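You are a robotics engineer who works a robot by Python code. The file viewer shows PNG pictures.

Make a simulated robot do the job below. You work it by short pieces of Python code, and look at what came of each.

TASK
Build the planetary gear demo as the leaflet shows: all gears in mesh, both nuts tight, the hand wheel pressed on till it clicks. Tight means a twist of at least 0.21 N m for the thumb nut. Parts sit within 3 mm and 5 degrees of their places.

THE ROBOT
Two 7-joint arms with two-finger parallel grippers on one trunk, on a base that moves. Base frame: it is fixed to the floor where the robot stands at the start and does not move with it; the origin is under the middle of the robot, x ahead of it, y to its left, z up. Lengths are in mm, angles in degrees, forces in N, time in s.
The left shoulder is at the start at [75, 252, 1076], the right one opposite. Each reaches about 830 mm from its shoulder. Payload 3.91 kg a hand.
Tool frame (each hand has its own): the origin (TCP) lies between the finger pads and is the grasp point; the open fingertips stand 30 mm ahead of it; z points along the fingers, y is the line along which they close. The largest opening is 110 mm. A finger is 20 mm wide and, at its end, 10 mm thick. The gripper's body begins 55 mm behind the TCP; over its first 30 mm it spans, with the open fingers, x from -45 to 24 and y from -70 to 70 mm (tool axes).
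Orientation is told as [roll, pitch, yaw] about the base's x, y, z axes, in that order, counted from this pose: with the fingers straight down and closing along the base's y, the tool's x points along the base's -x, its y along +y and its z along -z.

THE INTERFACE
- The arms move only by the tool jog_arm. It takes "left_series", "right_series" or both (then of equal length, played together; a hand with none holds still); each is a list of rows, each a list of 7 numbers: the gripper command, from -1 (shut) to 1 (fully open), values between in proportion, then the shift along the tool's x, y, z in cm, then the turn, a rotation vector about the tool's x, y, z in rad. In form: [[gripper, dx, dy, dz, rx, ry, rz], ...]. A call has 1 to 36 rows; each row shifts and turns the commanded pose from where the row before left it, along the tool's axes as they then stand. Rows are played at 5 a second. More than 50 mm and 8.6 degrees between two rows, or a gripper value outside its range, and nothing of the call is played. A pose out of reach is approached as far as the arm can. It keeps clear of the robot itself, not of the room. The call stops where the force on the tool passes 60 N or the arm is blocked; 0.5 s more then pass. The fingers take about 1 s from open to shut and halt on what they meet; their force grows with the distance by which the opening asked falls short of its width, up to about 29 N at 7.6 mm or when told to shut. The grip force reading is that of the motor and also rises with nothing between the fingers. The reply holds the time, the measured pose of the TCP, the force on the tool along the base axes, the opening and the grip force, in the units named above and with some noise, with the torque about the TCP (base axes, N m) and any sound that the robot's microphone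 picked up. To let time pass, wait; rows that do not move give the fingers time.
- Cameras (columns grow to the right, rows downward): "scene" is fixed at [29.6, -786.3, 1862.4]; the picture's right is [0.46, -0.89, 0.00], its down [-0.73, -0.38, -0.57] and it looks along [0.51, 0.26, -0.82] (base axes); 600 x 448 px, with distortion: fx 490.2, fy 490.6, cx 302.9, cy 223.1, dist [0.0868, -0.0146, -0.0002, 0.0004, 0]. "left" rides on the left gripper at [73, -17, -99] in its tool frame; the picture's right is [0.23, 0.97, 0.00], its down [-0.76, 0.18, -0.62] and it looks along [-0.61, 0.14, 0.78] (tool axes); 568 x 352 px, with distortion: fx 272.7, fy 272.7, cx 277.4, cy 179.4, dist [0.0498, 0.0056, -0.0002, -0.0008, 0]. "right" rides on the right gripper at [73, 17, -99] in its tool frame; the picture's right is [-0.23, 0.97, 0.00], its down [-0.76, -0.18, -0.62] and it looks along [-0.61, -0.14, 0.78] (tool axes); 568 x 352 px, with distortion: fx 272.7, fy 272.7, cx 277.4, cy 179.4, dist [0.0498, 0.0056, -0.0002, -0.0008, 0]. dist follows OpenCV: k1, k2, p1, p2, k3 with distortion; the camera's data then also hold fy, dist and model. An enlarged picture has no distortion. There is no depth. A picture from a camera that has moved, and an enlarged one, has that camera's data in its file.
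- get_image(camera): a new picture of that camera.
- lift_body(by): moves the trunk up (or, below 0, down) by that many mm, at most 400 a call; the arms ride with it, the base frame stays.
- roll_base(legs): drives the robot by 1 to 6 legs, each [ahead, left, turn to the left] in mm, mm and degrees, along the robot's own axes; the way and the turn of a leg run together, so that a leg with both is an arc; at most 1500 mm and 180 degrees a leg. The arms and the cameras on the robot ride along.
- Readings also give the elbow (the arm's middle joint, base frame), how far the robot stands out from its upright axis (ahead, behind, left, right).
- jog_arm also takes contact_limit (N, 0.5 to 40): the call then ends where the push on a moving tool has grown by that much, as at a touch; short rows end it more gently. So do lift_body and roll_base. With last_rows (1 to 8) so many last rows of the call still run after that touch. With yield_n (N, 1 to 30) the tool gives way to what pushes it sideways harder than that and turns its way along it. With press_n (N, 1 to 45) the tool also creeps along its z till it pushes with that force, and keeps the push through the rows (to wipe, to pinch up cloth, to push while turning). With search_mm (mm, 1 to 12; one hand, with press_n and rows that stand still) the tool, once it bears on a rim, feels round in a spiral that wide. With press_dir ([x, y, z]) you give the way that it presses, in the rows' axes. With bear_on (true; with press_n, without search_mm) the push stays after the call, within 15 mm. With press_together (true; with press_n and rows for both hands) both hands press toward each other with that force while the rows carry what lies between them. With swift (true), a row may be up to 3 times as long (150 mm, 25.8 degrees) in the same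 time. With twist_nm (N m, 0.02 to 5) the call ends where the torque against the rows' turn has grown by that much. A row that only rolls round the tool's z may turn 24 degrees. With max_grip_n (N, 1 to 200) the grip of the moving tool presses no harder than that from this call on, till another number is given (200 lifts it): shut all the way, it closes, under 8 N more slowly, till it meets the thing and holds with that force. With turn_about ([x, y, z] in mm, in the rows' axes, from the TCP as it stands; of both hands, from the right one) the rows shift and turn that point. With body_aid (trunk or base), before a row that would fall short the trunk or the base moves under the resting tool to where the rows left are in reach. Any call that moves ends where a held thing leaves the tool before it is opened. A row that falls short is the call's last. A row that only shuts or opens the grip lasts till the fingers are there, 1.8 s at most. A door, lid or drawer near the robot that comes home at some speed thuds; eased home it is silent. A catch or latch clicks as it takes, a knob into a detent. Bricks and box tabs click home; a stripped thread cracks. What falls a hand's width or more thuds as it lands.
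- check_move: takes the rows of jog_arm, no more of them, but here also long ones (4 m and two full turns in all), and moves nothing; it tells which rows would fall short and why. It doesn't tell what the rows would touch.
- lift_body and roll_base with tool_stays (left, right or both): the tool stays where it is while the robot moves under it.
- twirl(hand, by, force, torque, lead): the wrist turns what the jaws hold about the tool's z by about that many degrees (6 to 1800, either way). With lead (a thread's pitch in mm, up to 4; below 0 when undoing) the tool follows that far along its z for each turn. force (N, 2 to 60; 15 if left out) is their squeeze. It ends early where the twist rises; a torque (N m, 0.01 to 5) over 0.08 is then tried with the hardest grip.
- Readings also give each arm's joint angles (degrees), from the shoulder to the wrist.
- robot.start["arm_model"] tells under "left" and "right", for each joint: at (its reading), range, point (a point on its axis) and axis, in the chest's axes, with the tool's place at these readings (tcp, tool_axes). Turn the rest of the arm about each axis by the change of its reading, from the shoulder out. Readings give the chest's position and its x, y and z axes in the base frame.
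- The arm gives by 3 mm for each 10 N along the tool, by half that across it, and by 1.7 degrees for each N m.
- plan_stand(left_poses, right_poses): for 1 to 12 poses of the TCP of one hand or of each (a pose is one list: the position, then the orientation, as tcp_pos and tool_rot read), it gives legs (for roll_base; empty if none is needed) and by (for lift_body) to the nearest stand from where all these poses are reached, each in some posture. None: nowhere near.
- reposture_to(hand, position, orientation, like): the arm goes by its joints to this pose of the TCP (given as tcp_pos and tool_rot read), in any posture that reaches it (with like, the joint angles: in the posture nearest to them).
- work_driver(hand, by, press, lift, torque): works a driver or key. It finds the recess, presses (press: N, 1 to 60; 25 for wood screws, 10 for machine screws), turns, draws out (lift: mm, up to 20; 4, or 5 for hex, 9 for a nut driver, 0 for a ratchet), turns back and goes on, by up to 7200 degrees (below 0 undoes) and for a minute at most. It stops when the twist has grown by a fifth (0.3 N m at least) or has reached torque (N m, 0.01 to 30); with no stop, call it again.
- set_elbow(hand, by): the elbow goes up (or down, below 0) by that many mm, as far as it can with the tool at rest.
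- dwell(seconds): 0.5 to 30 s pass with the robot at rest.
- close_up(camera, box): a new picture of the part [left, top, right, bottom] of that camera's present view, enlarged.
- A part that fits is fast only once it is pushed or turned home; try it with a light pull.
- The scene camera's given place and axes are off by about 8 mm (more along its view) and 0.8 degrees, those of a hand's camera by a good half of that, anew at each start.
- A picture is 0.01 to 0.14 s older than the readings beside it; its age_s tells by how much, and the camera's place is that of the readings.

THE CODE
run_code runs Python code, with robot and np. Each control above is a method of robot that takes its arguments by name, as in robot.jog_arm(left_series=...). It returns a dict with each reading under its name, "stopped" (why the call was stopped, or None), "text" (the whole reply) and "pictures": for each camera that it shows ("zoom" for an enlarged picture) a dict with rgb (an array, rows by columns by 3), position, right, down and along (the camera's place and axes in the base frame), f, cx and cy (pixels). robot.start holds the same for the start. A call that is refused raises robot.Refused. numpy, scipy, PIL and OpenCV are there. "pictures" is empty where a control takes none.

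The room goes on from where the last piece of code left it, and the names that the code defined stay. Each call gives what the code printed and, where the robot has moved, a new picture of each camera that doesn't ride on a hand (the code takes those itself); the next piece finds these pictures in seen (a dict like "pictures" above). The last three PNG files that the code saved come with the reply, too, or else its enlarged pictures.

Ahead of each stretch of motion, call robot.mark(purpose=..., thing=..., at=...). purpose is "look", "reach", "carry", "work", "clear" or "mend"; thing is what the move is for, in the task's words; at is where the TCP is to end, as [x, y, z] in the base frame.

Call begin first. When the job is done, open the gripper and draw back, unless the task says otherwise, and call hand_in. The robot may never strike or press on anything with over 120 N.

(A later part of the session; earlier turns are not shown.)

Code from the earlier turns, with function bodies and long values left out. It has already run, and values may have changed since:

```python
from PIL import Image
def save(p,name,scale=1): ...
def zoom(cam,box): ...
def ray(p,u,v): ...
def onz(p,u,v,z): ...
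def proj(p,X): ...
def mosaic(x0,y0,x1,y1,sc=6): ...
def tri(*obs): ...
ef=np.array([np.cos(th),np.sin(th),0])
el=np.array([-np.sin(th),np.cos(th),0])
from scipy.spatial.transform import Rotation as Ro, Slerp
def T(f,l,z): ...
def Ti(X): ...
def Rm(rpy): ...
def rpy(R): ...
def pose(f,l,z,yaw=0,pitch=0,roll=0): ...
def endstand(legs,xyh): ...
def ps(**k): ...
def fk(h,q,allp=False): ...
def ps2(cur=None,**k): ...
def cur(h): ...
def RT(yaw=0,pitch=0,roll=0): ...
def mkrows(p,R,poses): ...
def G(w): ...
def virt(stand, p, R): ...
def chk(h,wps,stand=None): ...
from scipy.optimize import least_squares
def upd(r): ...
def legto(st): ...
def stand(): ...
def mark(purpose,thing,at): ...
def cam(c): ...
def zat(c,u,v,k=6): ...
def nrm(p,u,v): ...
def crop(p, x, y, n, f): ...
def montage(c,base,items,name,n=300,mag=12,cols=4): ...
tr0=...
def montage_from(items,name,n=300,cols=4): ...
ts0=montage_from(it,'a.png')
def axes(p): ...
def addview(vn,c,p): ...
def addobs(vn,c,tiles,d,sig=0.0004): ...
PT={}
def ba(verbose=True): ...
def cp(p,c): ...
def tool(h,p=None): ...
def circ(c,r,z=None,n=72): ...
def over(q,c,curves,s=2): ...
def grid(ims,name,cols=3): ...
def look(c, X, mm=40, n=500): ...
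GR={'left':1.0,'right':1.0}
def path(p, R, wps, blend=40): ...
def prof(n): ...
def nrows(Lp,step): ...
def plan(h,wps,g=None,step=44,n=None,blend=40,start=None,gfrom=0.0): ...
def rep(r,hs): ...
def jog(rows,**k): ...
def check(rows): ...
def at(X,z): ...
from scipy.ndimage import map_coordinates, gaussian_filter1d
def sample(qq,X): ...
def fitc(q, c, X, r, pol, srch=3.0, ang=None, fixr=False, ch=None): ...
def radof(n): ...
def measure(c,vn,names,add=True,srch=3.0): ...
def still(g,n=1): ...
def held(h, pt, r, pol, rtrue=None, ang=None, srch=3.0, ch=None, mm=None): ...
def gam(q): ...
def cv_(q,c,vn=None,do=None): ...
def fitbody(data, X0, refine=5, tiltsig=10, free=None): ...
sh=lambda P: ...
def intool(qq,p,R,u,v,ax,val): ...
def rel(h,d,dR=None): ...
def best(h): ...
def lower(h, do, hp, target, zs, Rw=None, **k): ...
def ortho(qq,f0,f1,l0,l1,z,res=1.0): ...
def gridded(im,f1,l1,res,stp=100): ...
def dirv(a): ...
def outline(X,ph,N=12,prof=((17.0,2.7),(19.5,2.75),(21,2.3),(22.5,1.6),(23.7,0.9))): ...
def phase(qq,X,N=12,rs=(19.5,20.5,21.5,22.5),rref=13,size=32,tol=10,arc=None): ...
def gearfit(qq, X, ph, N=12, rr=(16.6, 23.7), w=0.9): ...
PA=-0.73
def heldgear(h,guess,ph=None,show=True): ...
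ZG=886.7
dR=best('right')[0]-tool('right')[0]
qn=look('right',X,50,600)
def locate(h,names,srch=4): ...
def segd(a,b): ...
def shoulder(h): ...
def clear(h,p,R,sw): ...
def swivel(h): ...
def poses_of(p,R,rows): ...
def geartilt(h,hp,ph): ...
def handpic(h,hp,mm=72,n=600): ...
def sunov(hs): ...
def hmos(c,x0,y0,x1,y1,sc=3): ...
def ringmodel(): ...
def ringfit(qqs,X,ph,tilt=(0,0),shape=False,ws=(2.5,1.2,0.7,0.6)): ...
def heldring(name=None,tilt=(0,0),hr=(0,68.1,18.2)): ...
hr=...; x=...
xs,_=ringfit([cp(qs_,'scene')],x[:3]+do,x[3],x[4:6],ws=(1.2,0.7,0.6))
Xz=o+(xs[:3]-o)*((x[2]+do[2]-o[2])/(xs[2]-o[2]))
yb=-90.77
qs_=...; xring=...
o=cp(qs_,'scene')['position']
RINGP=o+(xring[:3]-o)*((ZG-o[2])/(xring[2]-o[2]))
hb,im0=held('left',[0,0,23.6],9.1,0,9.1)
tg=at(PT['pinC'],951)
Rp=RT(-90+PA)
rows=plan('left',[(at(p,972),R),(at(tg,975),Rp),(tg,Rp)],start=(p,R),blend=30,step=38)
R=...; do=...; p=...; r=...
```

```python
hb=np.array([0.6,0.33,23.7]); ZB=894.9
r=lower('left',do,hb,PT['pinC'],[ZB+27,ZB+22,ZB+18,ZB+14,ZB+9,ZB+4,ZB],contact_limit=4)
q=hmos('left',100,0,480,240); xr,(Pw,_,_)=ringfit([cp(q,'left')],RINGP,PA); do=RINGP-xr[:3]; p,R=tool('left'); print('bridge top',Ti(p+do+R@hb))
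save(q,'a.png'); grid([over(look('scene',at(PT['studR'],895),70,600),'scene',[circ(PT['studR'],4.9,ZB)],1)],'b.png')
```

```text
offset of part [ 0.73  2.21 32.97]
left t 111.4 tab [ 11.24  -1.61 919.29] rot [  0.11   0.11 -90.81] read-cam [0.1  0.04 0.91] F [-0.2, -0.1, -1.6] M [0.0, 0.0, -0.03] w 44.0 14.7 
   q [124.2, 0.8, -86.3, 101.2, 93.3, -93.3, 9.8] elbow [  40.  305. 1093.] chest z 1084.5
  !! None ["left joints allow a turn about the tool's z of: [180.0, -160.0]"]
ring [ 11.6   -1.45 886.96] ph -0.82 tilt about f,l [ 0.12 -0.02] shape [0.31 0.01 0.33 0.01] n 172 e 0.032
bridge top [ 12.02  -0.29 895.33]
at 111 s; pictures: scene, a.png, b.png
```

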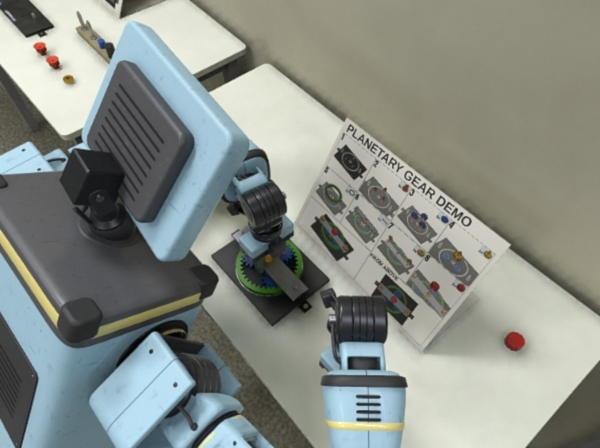

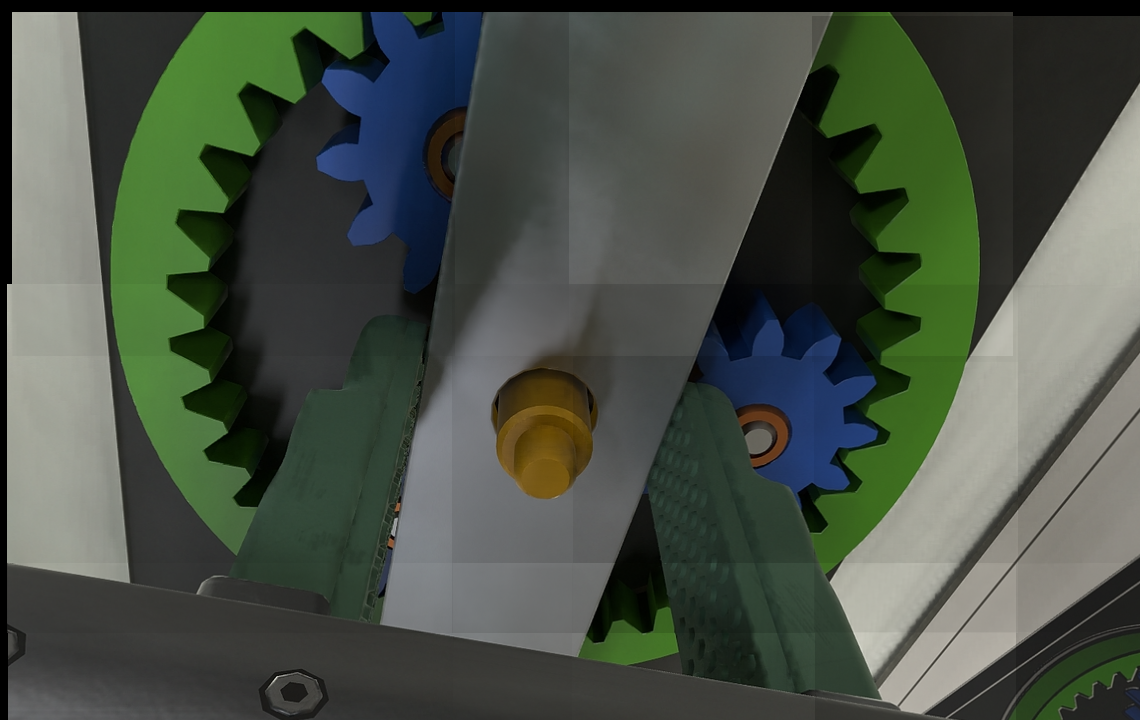

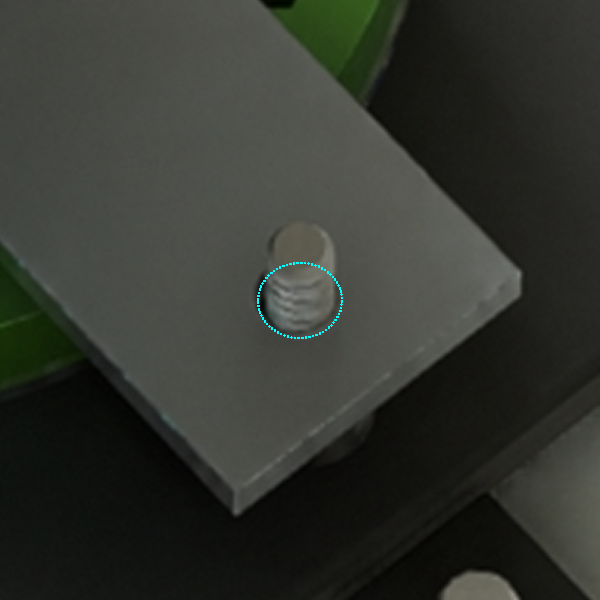

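```python
a=cv_(tr0['nut'],'right','r0'); b=cp(ts0['nut'],'scene'); qn1=look('right',at(PT['nut'],868),44,600); c=cv_(qn1,'right',do=best('right')[0]-tool('right')[0])
X,rr,e=fitc(qn1,'right',at(PT['nut'],868),4.15,1); uv=proj(cp(qn1,'right'),X)[0]
Xn,res=tri((a,150,151.5),(b,148,152),(c,*uv)); print(Ti(Xn),res)
def nutfit(qq,X,w=1.2):
    X=np.array(X,float);a=np.arange(0,360,1.5);U=dirv(a);r=14.7
    for it in range(3):
        t=np.arange(-w,w,0.02);s=sample(qq,X+U[:,None]*(r+t)[None,:,None]);g=np.linalg.norm(gaussian_filter1d(s,4,axis=1,order=1),axis=2)
        ins=sample(qq,X+U*(r-w-0.2));ok=(ins[:,0]>1.7*ins[:,2])&(ins[:,0]>1.08*ins[:,1])&(g.max(1)>0.4);E=X+U*(r+t[g.argmax(1)])[:,None]
        s=least_squares(lambda x:np.linalg.norm(E[ok,:2]-x[:2],axis=1)-x[2],[X[0],X[1],r],loss='soft_l1',f_scale=0.2);X[:2]=s.x[:2];r=s.x[2]
    print('nut',Ti(X),'r %.3f e %.3f n %d'%(r,np.median(np.abs(s.fun)),ok.sum()));return X,r
for z in (868,):
    nutfit(b,onz(b,148,152,z)); nutfit(c,onz(c,*uv,z))
qq=cp(qn,'right');X2=onz(qq,319,311,868.0)
i1=over(qn,'right',[circ(X2,4.15),circ(X2,15),circ(X2,15,858)],1)
grid([i1,over(qn1,'right',[circ(X,4.15),circ(X,15)],1)],'a.png')
qq=cv_(tr0['studL'],'right','r0'); d=qq['position']-PT['studL'];d[2]=0;d/=np.linalg.norm(d); zz_=np.arange(892,906,0.05)
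v=sum(sample(qq,np.array([at(PT['studL']+4*(Ro.from_euler('z',k,degrees=True).apply(d)),z) for z in zz_])).mean(1) for k in range(-20,21,5)); v=v-gaussian_filter1d(v,25)
per=np.arange(0.8,4,0.02); sp=[abs((v*np.exp(2j*np.pi*zz_/p_)).sum()) for p_ in per]; print([(round(per[i],2),round(sp[i])) for i in range(1,len(per)-1) if sp[i]>sp[i-1] and sp[i]>sp[i+1] and sp[i]>0.4*max(sp)])
```

```text
[ -49.51 -311.68  872.44] [0.61 0.21 0.76]
nut [ -48.15 -310.56  868.  ] r 14.520 e 0.161 n 240
nut [ -50.33 -313.93  868.  ] r 14.706 e 0.200 n 240
[(np.float64(1.28), 624), (np.float64(2.06), 938), (np.float64(2.5), 834), (np.float64(3.22), 1140)]
at 111 s; pictures: a.png
```

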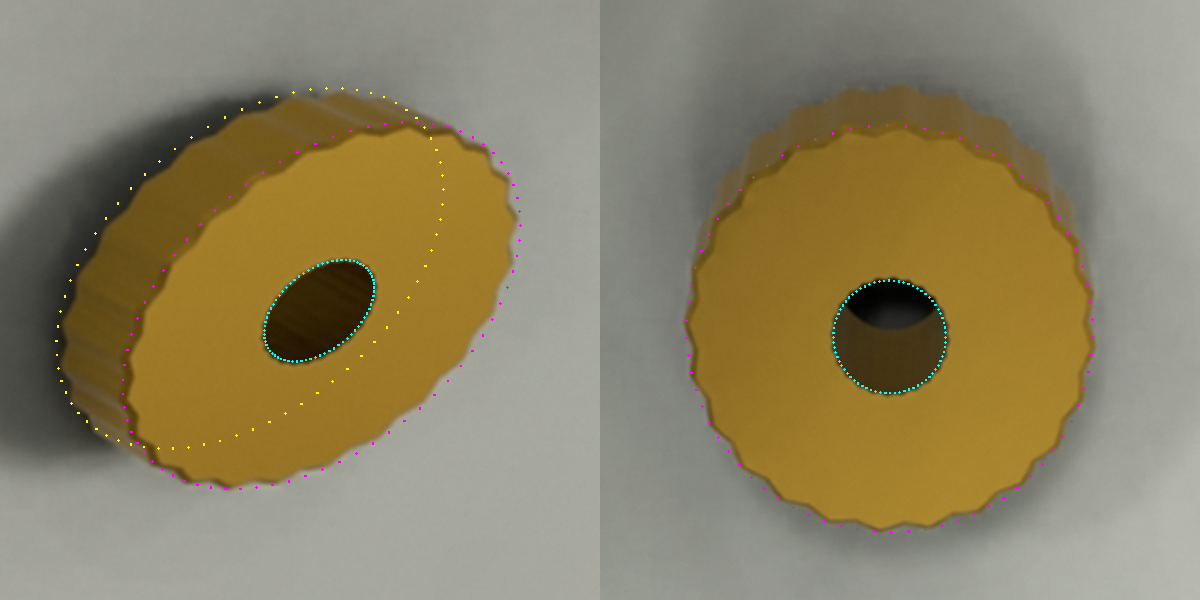

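```python
ZN=872.4
PT['nut2']=at(onz(cp(qn,'right'),319,311,ZN-dR[2])+dR,ZN); print(Ti(PT['nut2']))
Xs_,RN=nutfit(b,onz(b,148,152,ZN)); Xn,_=nutfit(c,onz(c,*uv,ZN))
p,R=best('left'); GR['left']=G(53)
rl=still(G(53),3)+plan('left',[(at(p,985),R),(T(110,400,1000),RT(-90))],G(46),start=(p,R),gfrom=0.4,blend=30)
tg=at(Xn,891.3); rr_=plan('right',[(at(tg,930),RT(-90)),(tg,RT(-90))],G(44),start=best('right'),n=8,blend=10); rr_=still(GR['right'],len(rl)-8)+rr_
if check(dict(left=rl,right=rr_)):
    mark('reach','thumb nut',tg); r=jog(dict(left=rl,right=rr_)); print(Ti(tg))
    hn,im=held('right',[0,0,18.9],4.15,1)
    p,R=tool('right'); qq=cp(handpic('right',hn,50),'right'); X,rn=nutfit(qq,p+R@hn); print(R.T@(qq['position']+(X-qq['position'])*RN/rn-p))
    grid([im,Image.fromarray(qq['rgb'])],'a.png'); save(look('scene',at(PT['pinC'],890),240,1000),'b.png')
```

```text
[ 406.87 -205.46  872.4 ]
nut [ -49.33 -311.3   872.4 ] r 14.456 e 0.161 n 240
nut [ -49.92 -312.43  872.4 ] r 14.415 e 0.201 n 240
left t 115.5 tab [110.03 400.12 999.76] rot [ -0.37   0.26 -90.25] read-cam [-0.15 -1.49  0.54] F [0.3, -0.7, -0.3] M [0.03, -0.02, -0.01] w 46.2 0.2 
   q [130.2, 59.8, -80.9, 107.2, 99.5, -104.8, -41.2] elbow [-106.  603. 1112.] chest z 1084.6
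right t 115.5 tab [ -49.39 -313.15  890.22] rot [ -0.26   0.12 -89.67] read-cam [-0.15  0.98  0.78] F [0.5, 0.5, 0.0] M [-0.02, -0.01, -0.01] w 42.8 0.1 
   q [131.5, 94.1, -98.4, 138.9, -89.1, 91.7, -45.3] elbow [-288. -509. 1070.] chest z 1084.6
  !! None ["left joints allow a turn about the tool's z of: [130.0, -210.0]", "right joints allow a turn about the tool's z of: [210.0, -120.0]"]
[ -49.92 -312.43  891.3 ]
held [-0.69  0.53 18.9 ] r 4.241 e 0.041 
nut [ -49.03 -313.59  871.32] r 14.494 e 0.210 n 240
[-0.29  0.49 18.61]
at 116 s; pictures: scene, a.png, b.png
```

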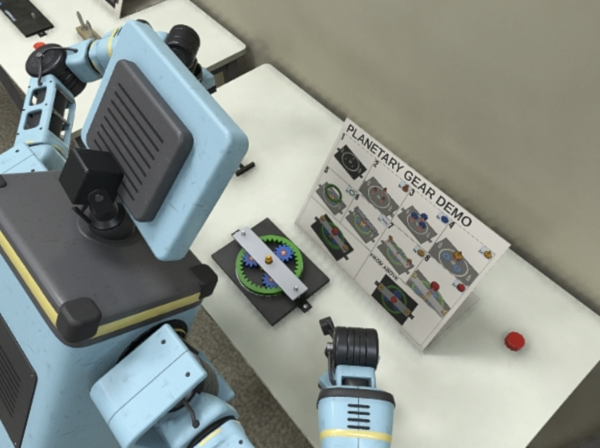

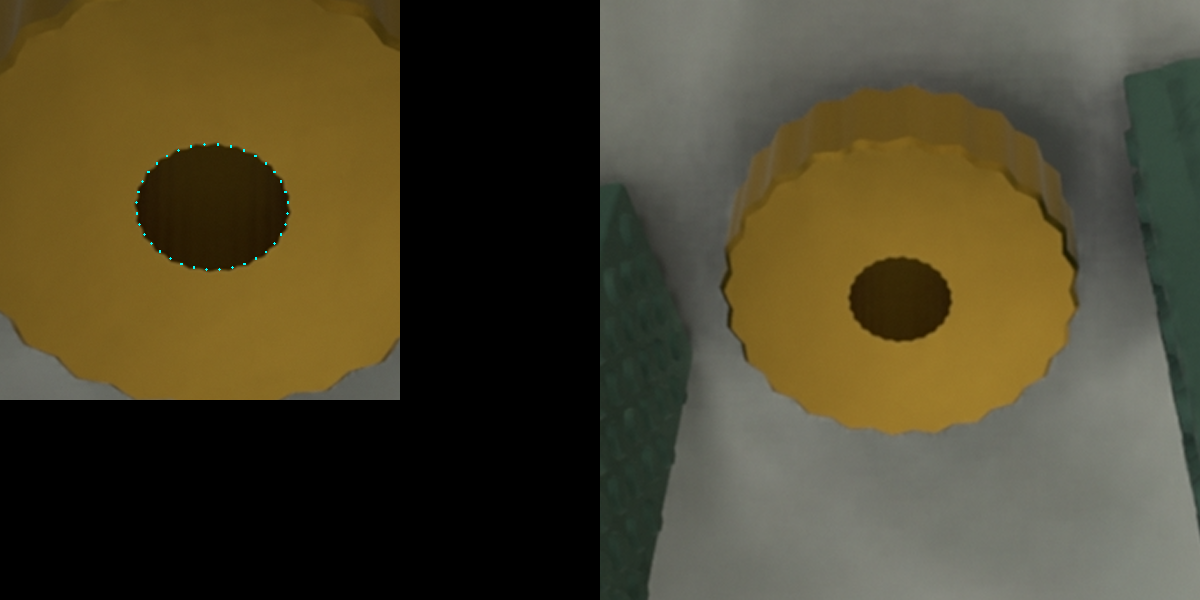

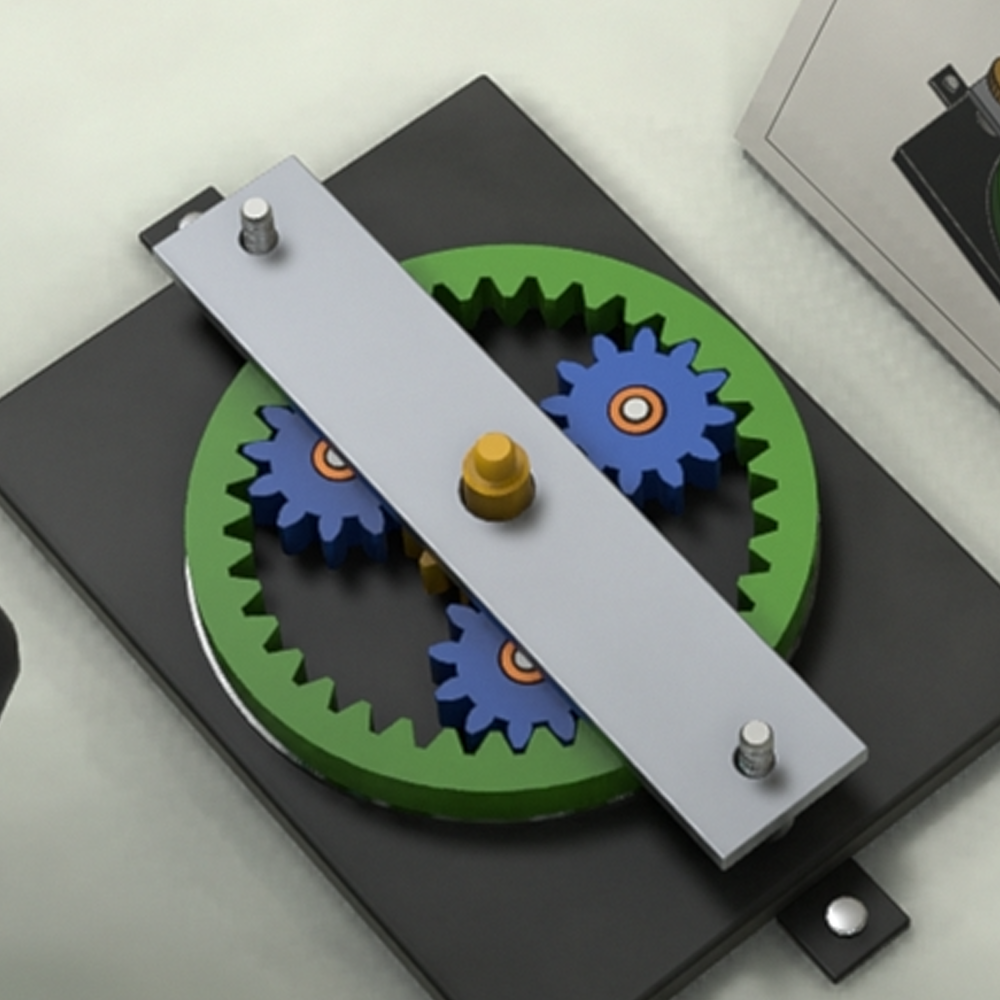

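```python
r=jog(dict(right=[[G(37),-0.04,0.06,0,0,0,0]]+still(-1)),max_grip_n=9)
RN=14.45
def heldnut(h,g):
    hn,im=held(h,g,4.2,0,srch=2); p,R=tool(h); qq=cp(handpic(h,hn,50),h); X,rn=nutfit(qq,p+R@hn); a=R.T@(qq['position']+(p+R@hn-qq['position'])*RN/rn-p); print('nut in tool',a); return a,over(handpic(h,hn,50),h,[circ(p+R@a,4.2),circ(p+R@a,15),circ(p+R@a-[0,0,10],15)],1)
hn,im0=heldnut('right',[0,0,18.5])
p,R=best('right'); tg=at(PT['studR'],982)
rows=plan('right',[(at(p,965)+10*el,RT(-90)),(tg,RT(-90))],start=(p,R),blend=35)
if 28<r['right_width']<31 and check(dict(right=rows)):
    mark('carry','thumb nut',tg); r=jog(dict(right=rows)); print(Ti(tg)); hn,im=heldnut('right',hn)
    do,ims=locate('right',['studR']); save(cam('right'),'a.png',2); grid([im0,im]+ims,'b.png')
```

```text
right t 116.9 tab [ -49.81 -312.79  890.12] rot [ -0.22   0.12 -90.24] read-cam [-0.6  -0.92  0.18] F [-0.9, 0.3, 0.1] M [0.02, -0.03, -0.05] w 29.2 7.9 
   q [131.4, 94.1, -98.3, 138.6, -89.0, 91.7, -45.2] elbow [-288. -509. 1070.] chest z 1084.7
  !! None ["right joints allow a turn about the tool's z of: [210.0, -120.0]"]
held [ 0.78 -0.23 18.5 ] r 4.214 e 0.041 
nut [ -50.27 -311.58  871.62] r 14.466 e 0.221 n 240
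nut in tool [ 0.86 -0.21 18.38]
right t 119.1 tab [ 10.19 -94.43 983.96] rot [  0.2   -0.25 -89.67] read-cam [ 0.15  1.68 -1.56] F [0.4, 0.5, -0.1] M [0.02, -0.01, 0.03] w 29.1 8.1 
   q [139.9, 46.3, -90.6, 129.1, -72.3, 92.1, -7.2] elbow [ -57. -394. 1152.] chest z 1084.7
  !! None ["right joints allow a turn about the tool's z of: [190.0, -170.0]"]
[ 10.75 -95.67 982.  ]
held [ 0.85 -0.22 18.38] r 4.257 e 0.048 
nut [ 10.02 -93.5  965.57] r 14.305 e 0.219 n 240
nut in tool [ 0.13 -0.43 19.48]
   studR [-1.66 -4.69  0.  ] r 3.49 e 0.101 False
  offset [ 0.07  0.84 -0.78] prior [ 0.07  0.84 -0.78] res []
at 119 s; pictures: scene, a.png, b.png
```

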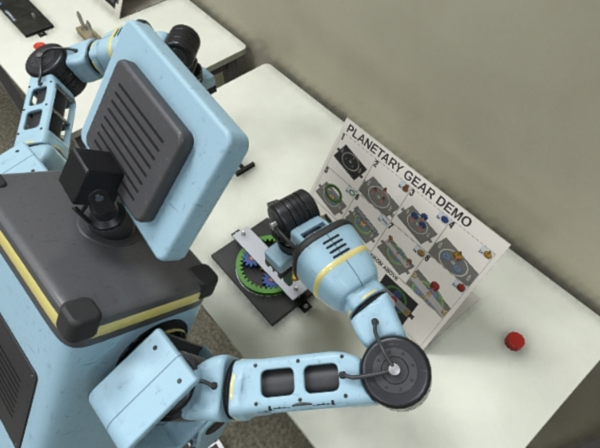

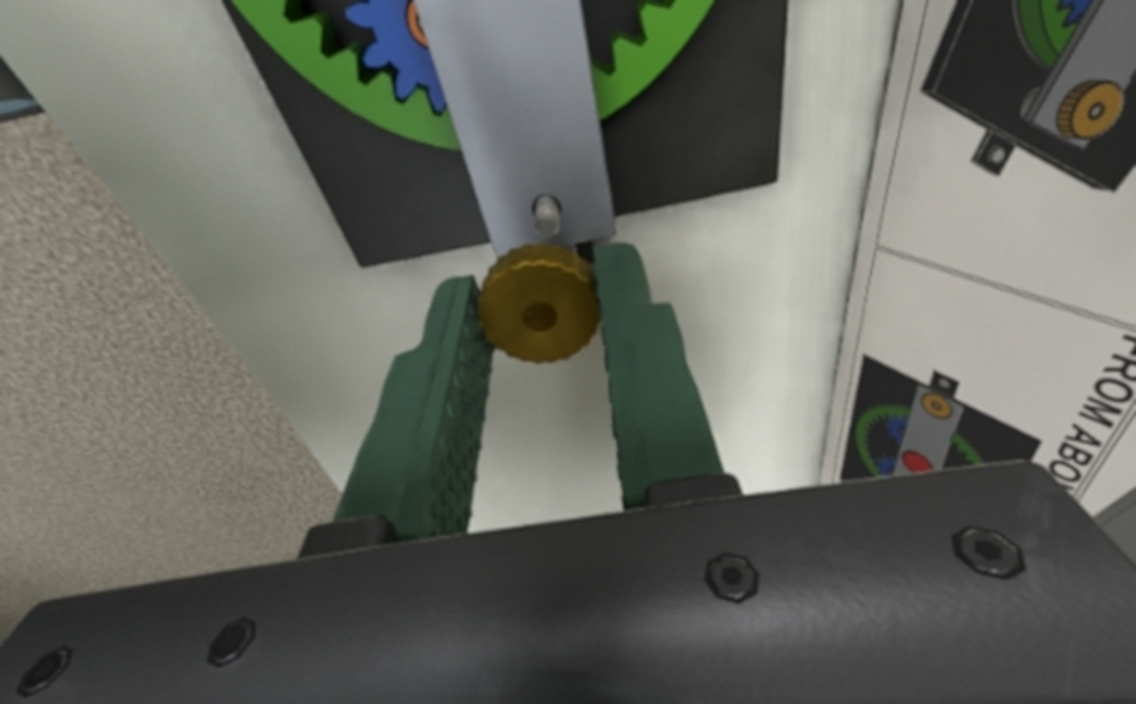

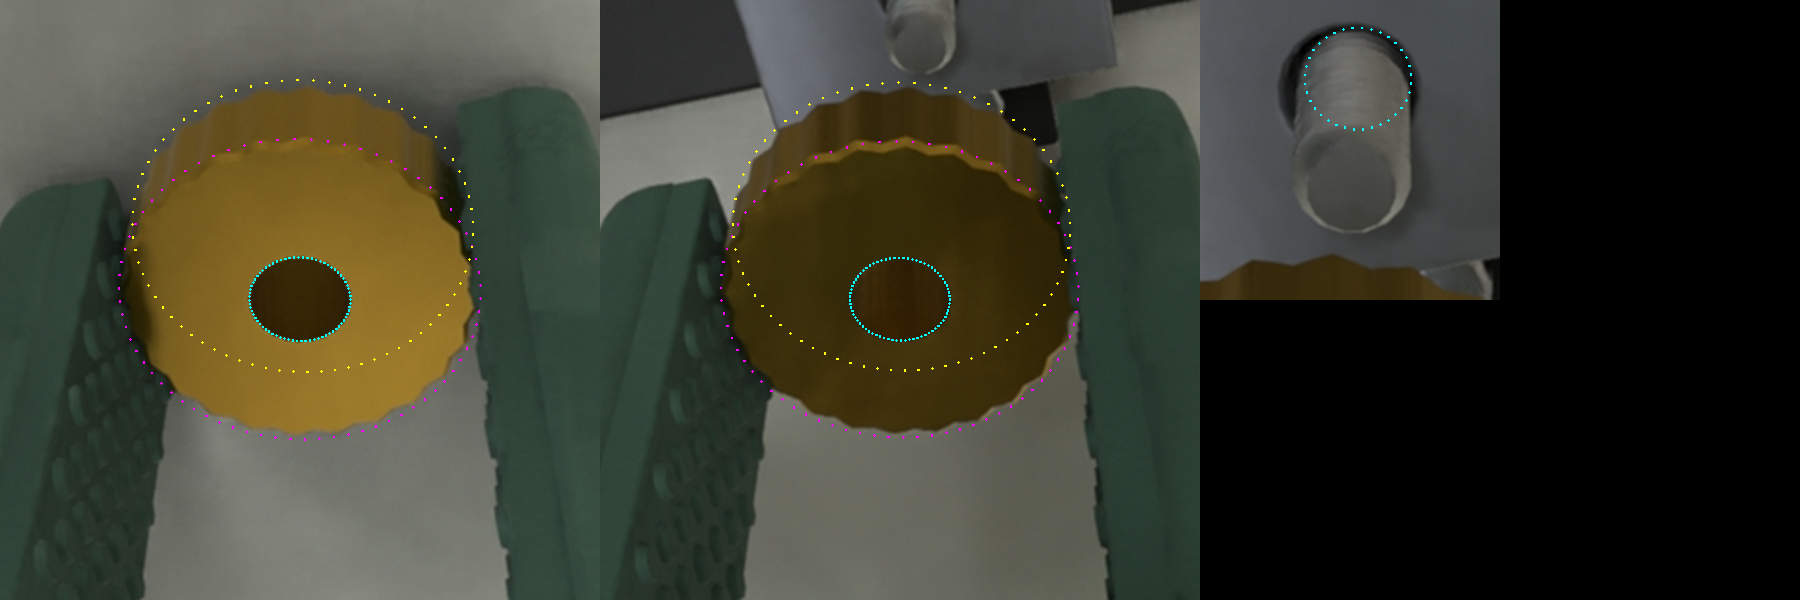

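```python
hn=np.array([0.75,-0.23,18.55])
q=look('right',PT['studR'],20,300); qq=cp(q,'right'); X=onz(qq,152,187,PT['studR'][2]); X,rr,e=fitc(q,'right',X,3.0,1,0.6); print(Ti(PT['studR'])-Ti(X),rr,e)
qm=hmos('right',90,0,420,150); xr,(Pw,_,_)=ringfit([cp(qm,'right')],RINGP-(PT['studR']-X),PA); print('ring says',Ti(RINGP)-Ti(xr[:3]))
d=(X-qq['position']); dz=0.5*(RINGP[2]-xr[2])+0.5*(-1.1); do=PT['studR']-X+d*dz/d[2]; print('do',do@ef,do@el,do[2])
if abs(rr-3)<0.2 and abs(dz+1)<1.5:
    p,R=tool('right'); print('offset',Ti(p+do+R@hn)-Ti(PT['studR']))
    Rw=RT(-90); tg=at(PT['studR'],930)-Rw@hn
    r=jog(dict(right=plan('right',[(tg,Rw)],start=(p+do,best('right')[1]),step=20)))
    p,R=best('right'); X=p+R@hn; cv=[circ(at(PT['studR'],X[2]),15),circ(at(PT['studR'],X[2]-9),15)]
    grid([over(look('scene',at(PT['studR'],915),70,600),'scene',cv,1),over(handpic('right',hn+[0,0,12],70),'right',[circ(X,4,ZB),circ(X,4.2)],1)],'a.png')
```

```text
[0.59 2.73 0.  ] 3.0079241678384916 0.019642366645251874
ring [ 11.58  -2.69 888.65] ph -0.59 tilt about f,l [-0.03 -0.23] shape [0.31 0.01 0.33 0.01] n 78 e 0.034
ring says [ 0.41  1.92 -1.95]
do 0.4072437692213777 2.0218855883553006 -1.523246942616072
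offset [-0.33  3.93 55.28]
right t 119.9 tab [ 10.22 -97.95 947.83] rot [ -0.23   0.26 -89.71] read-cam [0.44 0.55 0.57] F [0.1, 0.2, -1.3] M [0.02, -0.02, -0.02] w 29.1 8.0 
   q [135.7, 47.6, -92.8, 130.9, -77.5, 89.5, -7.2] elbow [ -55. -398. 1135.] chest z 1084.7
  !! None ["right joints allow a turn about the tool's z of: [180.0, -160.0]"]
at 120 s; pictures: scene, a.png
```

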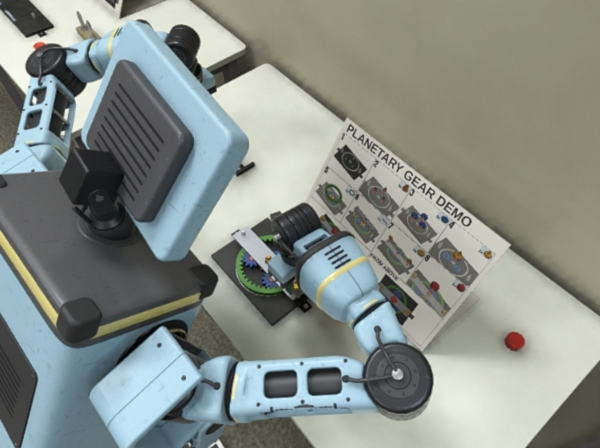

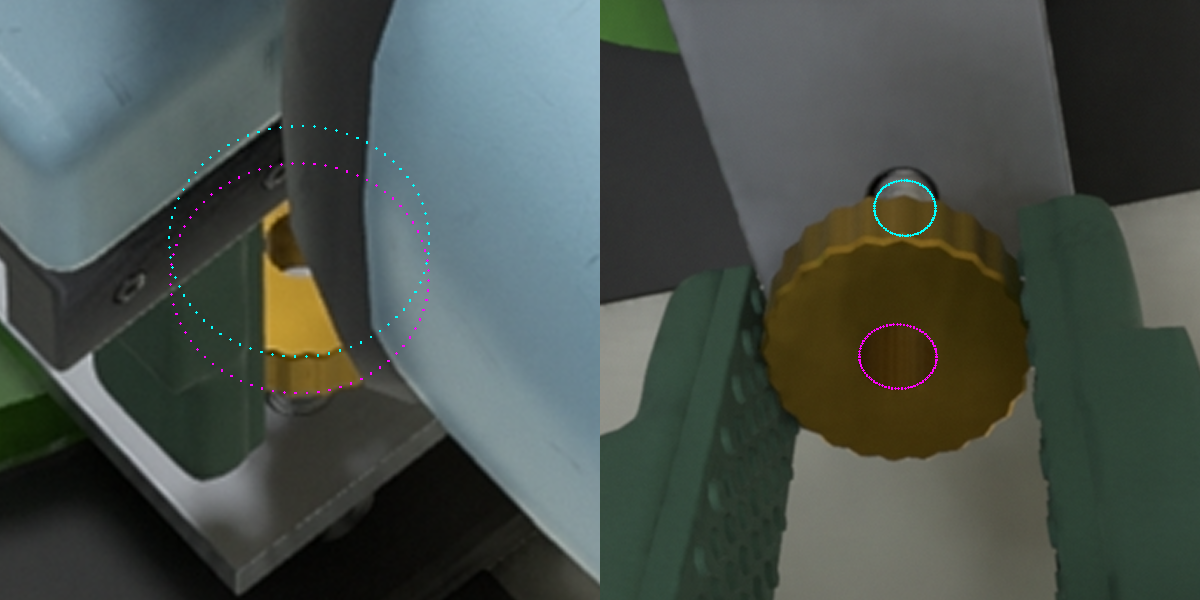

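```python
w=[rel('right',[0,0.3,-z]) for z in (2.5,4.5,6,7.5,9,10.5,12,13.5,15)]
r=jog(dict(right=mkrows(*tool('right'),[(q,Q,-1) for q,Q in w])),contact_limit=3)
h2,im=held('right',hn,4.2,0,srch=2); p,R=best('right'); X=p+R@hn; print('nut top',Ti(X)); cv=[circ(at(PT['studR'],X[2]),15),circ(at(PT['studR'],X[2]-9),15)]
grid([over(look('scene',at(PT['studR'],915),70,600),'scene',cv,1),over(handpic('right',hn+[0,0,12],70),'right',[],1)],'a.png')
```

```text
right t 122.1 tab [  9.67 -97.54 932.98] rot [ -0.29   0.24 -90.22] read-cam [0.8  0.26 0.42] F [0.6, 0.0, -0.2] M [0.0, 0.0, 0.0] w 29.1 7.8 
   q [134.9, 47.7, -94.9, 131.4, -79.6, 87.8, -6.6] elbow [ -57. -402. 1128.] chest z 1084.7
  !! None ["right joints allow a turn about the tool's z of: [180.0, -160.0]"]
held [ 0.95 -0.26 18.55] r 4.241 e 0.047 
nut top [  9.68 -96.46 914.64]
at 122 s; pictures: scene, a.png
```

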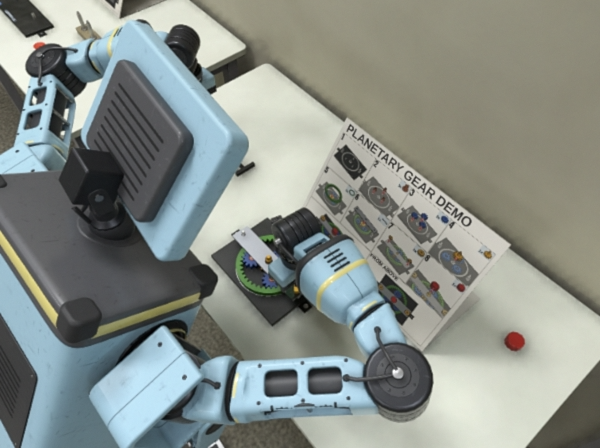

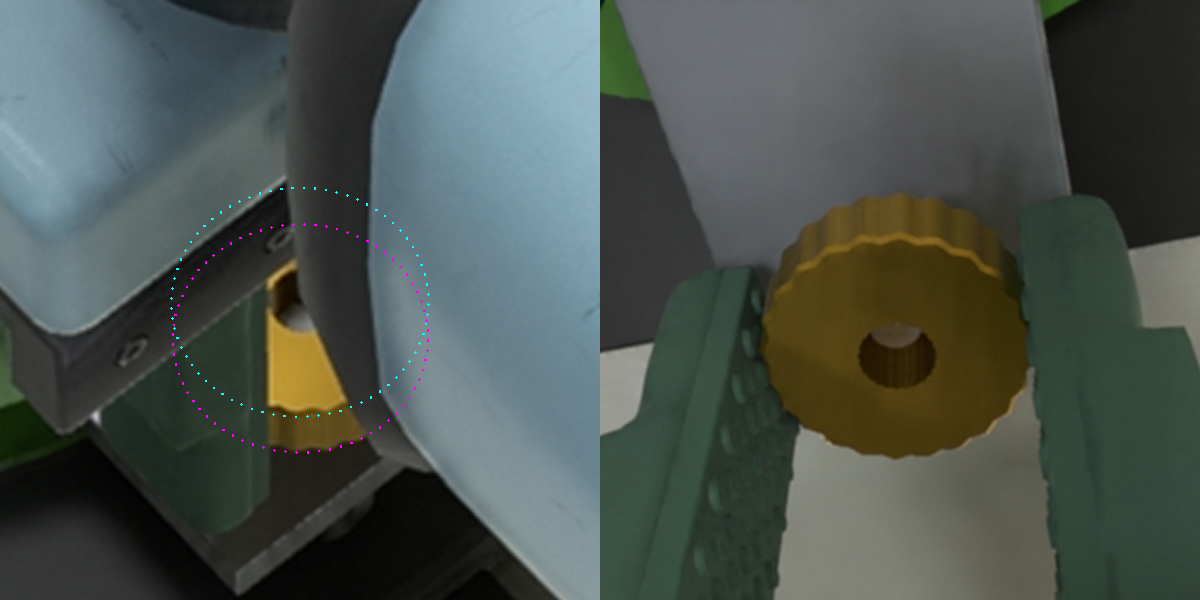

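```python
r=jog(dict(right=[[-1,0,0,0.08,0,0,0]]*8),contact_limit=2.5)
h2,im=held('right',hn,4.2,0,srch=2); p,R=best('right'); X=p+R@hn; print('nut top',Ti(X)); cv=[circ(at(PT['studR'],X[2]),15),circ(at(PT['studR'],X[2]-9),15)]
grid([over(look('scene',at(PT['studR'],915),70,600),'scene',cv,1),over(handpic('right',hn+[0,0,12],70),'right',[],1)],'a.png')
```

```text
right t 123.2 tab [  9.46 -98.25 932.79] rot [ -0.13   0.2  -90.2 ] read-cam [ 1.86 -1.36 -0.09] F [0.5, -0.3, -0.7] M [0.01, 0.07, -0.01] w 29.1 7.5 
   q [134.8, 47.7, -94.9, 131.5, -79.8, 87.7, -6.5] elbow [ -55. -403. 1129.] chest z 1084.7
  !! stopped in row 3 (right hand): the force on the tool changed by as much as was asked; the commanded pose now lies on the row's line, as far along as the tool got ["right joints allow a turn about the tool's z of: [180.0, -160.0]", "stopped in row 3 (right hand): the force on the tool changed by as much as was asked; the commanded pose now lies on the row's line, as far along as the tool got"]
held [ 1.15 -0.21 18.55] r 4.235 e 0.042 
nut top [ 10.3  -97.73 914.2 ]
at 123 s; pictures: scene, a.png
```

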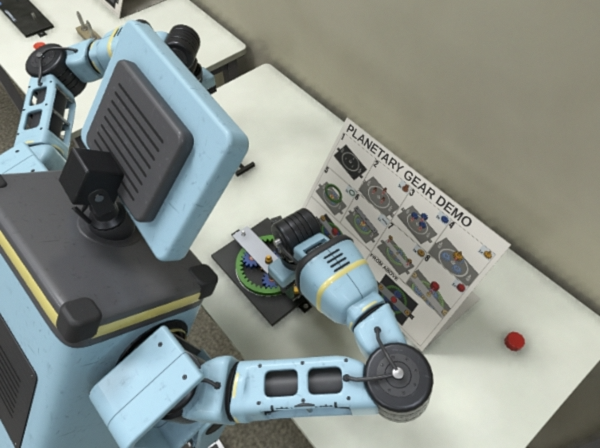

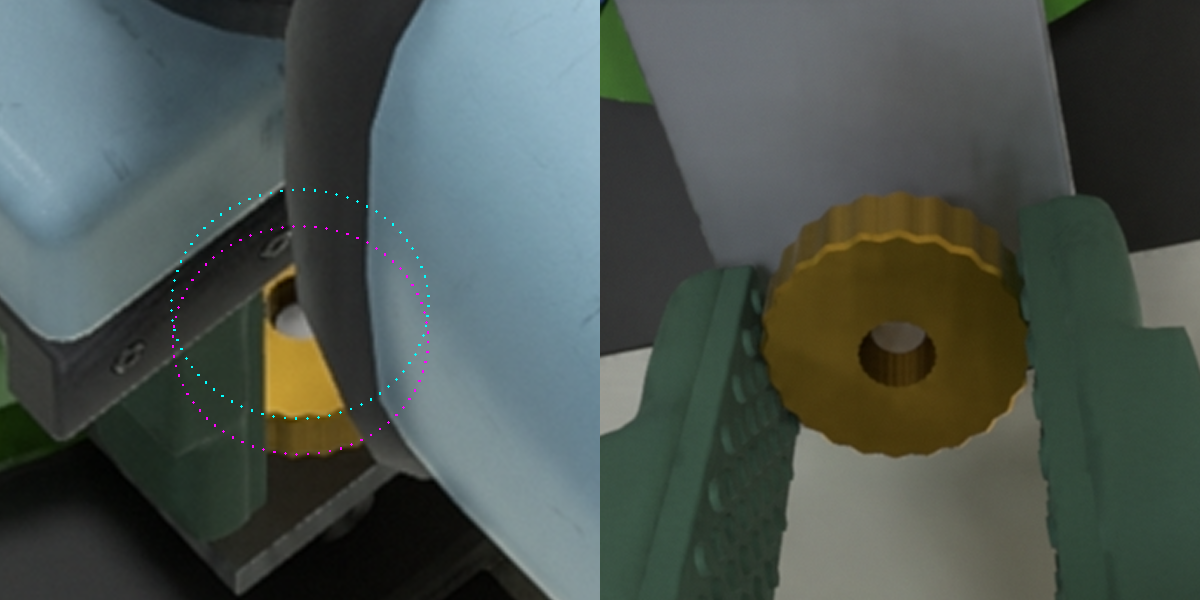

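```python
mark('work','thumb nut',at(PT['studR'],928))
r=jog(dict(right=[[G(37),0.105,-0.01,0.03,0,0,0]]),max_grip_n=200)
h2,im=held('right',[0,0,18.4],4.2,0,srch=2)
if np.hypot(h2[0],h2[1])<0.7:
    r=upd(robot.twirl(hand='right',by=1800,force=12,torque=0.32,lead=1.25)); rep(r,['right']); GR['right']=G(r['right_width'])
    h2,im=held('right',[0,0,18.4],4.2,0,srch=2); p,R=best('right'); cv=[circ(at(PT['studR'],909.5),15),circ(at(PT['studR'],900.5),15)]
    grid([over(look('scene',at(PT['studR'],905),70,600),'scene',cv,1),over(handpic('right',[0,0,22],50),'right',[],1)],'a.png')
```

```text
right t 124.0 tab [ 12.02 -96.95 932.24] rot [ -0.13   0.23 -90.18] read-cam [-2.   -0.99  0.36] F [0.5, -0.3, 0.2] M [-0.02, 0.01, 0.02] w 37.3 0.2 
   q [134.8, 47.5, -94.9, 131.3, -79.8, 87.7, -6.5] elbow [ -54. -398. 1128.] chest z 1084.7
  !! None ["right joints allow a turn about the tool's z of: [180.0, -160.0]"]
held [ 0.46 -0.84 18.4 ] r 4.228 e 0.041
at 124 s; pictures: scene, 974_zoom.png
```

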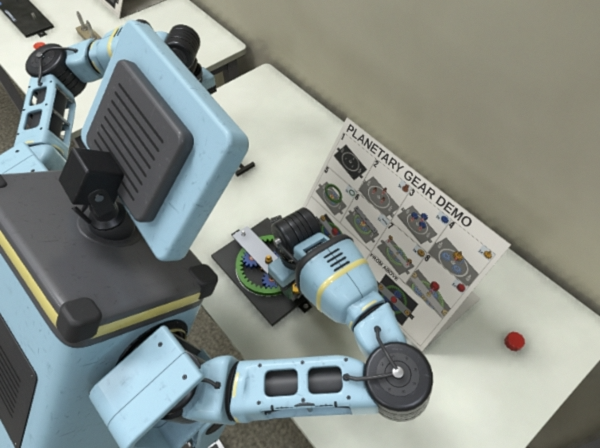

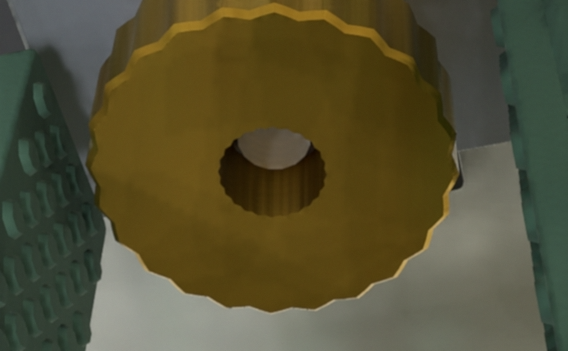

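```python
r=jog(dict(right=[[G(33),0.03,-0.055,0,0,0,0]]))
h2,im=held('right',[0,0,18.4],4.2,0,srch=2)
r=upd(robot.twirl(hand='right',by=1800,force=12,torque=0.32,lead=1.25)); rep(r,['right']); GR['right']=G(r['right_width'])
h2,im=held('right',[0,0,18.4],4.2,0,srch=2); p,R=best('right'); cv=[circ(at(PT['studR'],909.5),15),circ(at(PT['studR'],900.5),15)]
grid([over(look('scene',at(PT['studR'],905),70,600),'scene',cv,1),over(handpic('right',[0,0,22],50),'right',[],1)],'a.png')
```

```text
right t 124.8 tab [ 10.5  -96.89 931.98] rot [ -0.15   0.21 -90.11] read-cam [-1.21 -0.22  1.02] F [0.7, -0.8, 0.4] M [-0.01, 0.0, 0.04] w 33.1 0.0 
   q [134.8, 47.6, -94.8, 131.5, -79.8, 87.7, -6.4] elbow [ -55. -399. 1130.] chest z 1084.7
  !! None ["right joints allow a turn about the tool's z of: [180.0, -160.0]"]
held [ 0.51  0.03 18.4 ] r 4.220 e 0.040 
right t 194.9 tab [ 10.8  -95.22 927.55] rot [ 0.13 -0.07  0.98] read-cam [-1.02 -0.26 -0.75] F [0.1, -0.5, 0.8] M [0.0, 0.0, 0.04] w 45.4 0.0 
   q [98.0, 40.1, -54.9, 131.7, -91.1, 116.0, -95.1] elbow [ -38. -370.  982.] chest z 1084.7
  !! the twist at the wrist rose to the torque asked for ['fingers rolled: 1468.0', 'strokes: 12', 'stopped: the twist at the wrist rose to the torque asked for']
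held [-0.44 -0.12 18.4 ] r 4.198 e 0.039
at 195 s; pictures: scene, a.png
```

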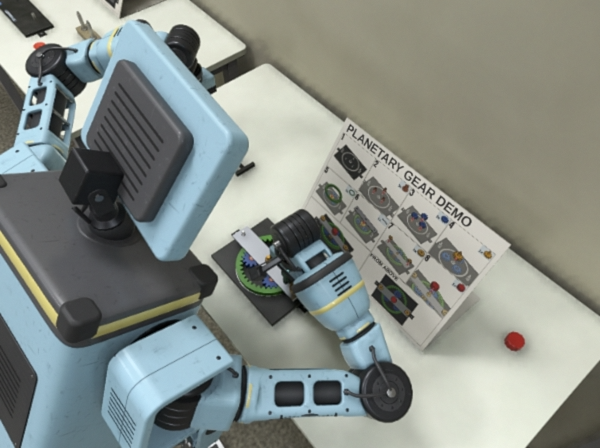

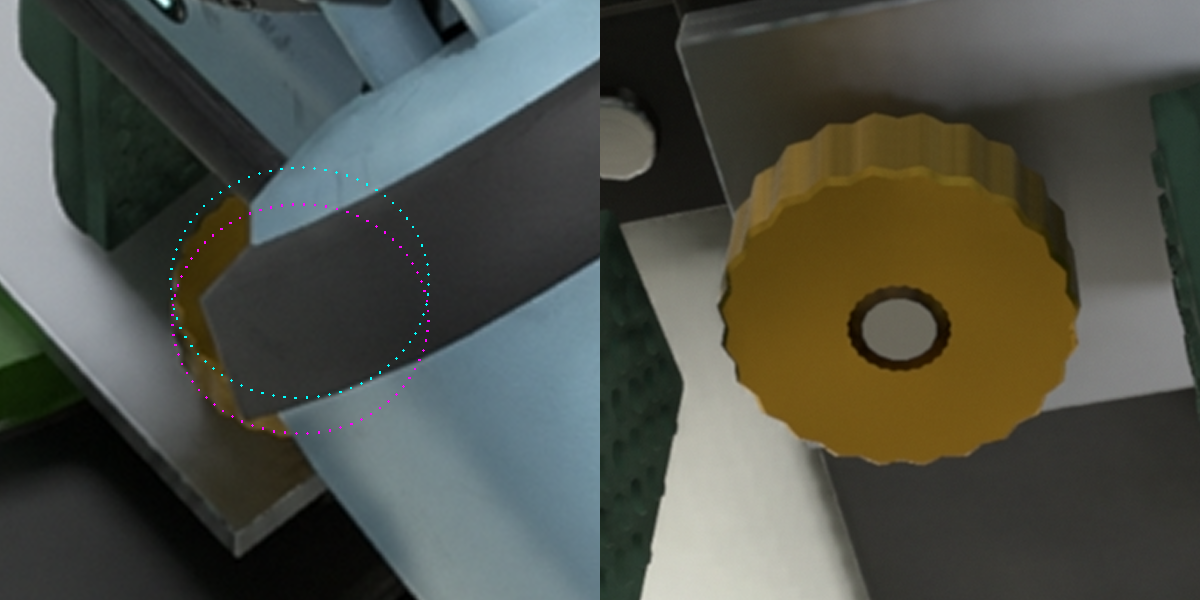

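```python
stD=(-319,-204,18)
Rn=RT(-90,50); tipn=at(PT['nut2'],868.0)+el*6.2; gn=tipn-30*Rn[:,2]
p,R=best('right'); tgv,Rv=virt(stD,T(185,-470,1010),RT(-60,10)); print(Ti(tgv),Ti(gn))
rows=plan('right',[(at(p,975),R),(tgv,Rv)],G(44),start=(p,R),blend=20)
print(chk('right',[(T(185,-470,1010),RT(-60,10)),(T(395,-460,980),Rn),(gn-60*el+[0,0,35],Rn),(gn,Rn),(T(395,-460,960),Rn),(T(190,-450,1020),Rn),(T(110,-330,1020),Rn)],stD))
if check(dict(right=rows)):
    mark('reach','thumb nut',T(185,-470,1010)); r=jog(dict(right=rows)); save(look('scene',at(PT['studR'],900),70,600),'c.png')
    if r['right_elbow'][2]>1000:
        r=upd(robot.roll_base(legs=[legto(stD)])); rep(r,['left','right']); print(stand(),swivel('right'))
        for sw in (-30,-10,10,30): print(sw,clear('right',gn,Rn,sw))
        save(cam('right'),'a.png',2)
```

```text
[  28.74 -330.42 1010.  ] [ 406.87 -222.25  887.28]
every row is in reach
right t 198.1 tab [  28.8  -332.26 1010.76] rot [  0.03  10.31 -77.71] read-cam [-0.02  0.41 -0.56] F [-0.6, 0.1, 0.0] M [-0.01, -0.01, 0.0] w 45.4 0.0 
   q [118.1, 81.5, -64.1, 113.9, -71.0, 106.6, -65.0] elbow [-218. -498. 1083.] chest z 1086.3
  !! None ["right joints allow a turn about the tool's z of: [230.0, -100.0]"]
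left t 201.3 tab [ 37.89 249.32 998.63] rot [ -0.38   0.2  -72.12] read-cam [-0.69  0.28  1.77] F [0.6, 1.7, 0.9] M [0.0, 0.01, -0.01] w 46.2 0.1 
   q [130.1, 59.8, -81.0, 107.2, 99.4, -104.8, -41.3] elbow [-231.  374. 1110.] chest z 1085.7
right t 201.3 tab [ 184.99 -470.02 1009.74] rot [  0.14  10.18 -60.04] read-cam [ 0.41 -0.63  1.66] F [0.8, 0.6, 0.6] M [-0.02, 0.01, 0.02] w 45.4 0.0 
   q [118.1, 81.3, -64.1, 113.9, -71.2, 106.7, -64.6] elbow [   4. -708. 1082.] chest z 1085.7
[-317.35 -204.79   18.1 ] -14.587956088023821
-30 ({'bulk': 19, 'arm': 37, 'body': 119, 'box': 157, 'cam': 132}, 'wall', 12, 'elbow', array([ 135., -510.,  974.]), 'd', 584)
-10 ({'bulk': 20, 'arm': 38, 'body': 119, 'box': 157, 'cam': 132}, 'wall', 12, 'elbow', array([ 141., -525., 1018.]), 'd', 584)
10 ({'bulk': 15, 'arm': 33, 'body': 119, 'box': 157, 'cam': 132}, 'wall', 12, 'elbow', array([ 146., -525., 1064.]), 'd', 584)
30 ({'bulk': 4, 'arm': 22, 'body': 119, 'box': 157, 'cam': 132}, 'wall', 12, 'elbow', array([ 150., -509., 1108.]), 'd', 584)
at 201 s; pictures: scene, c.png, a.png
```

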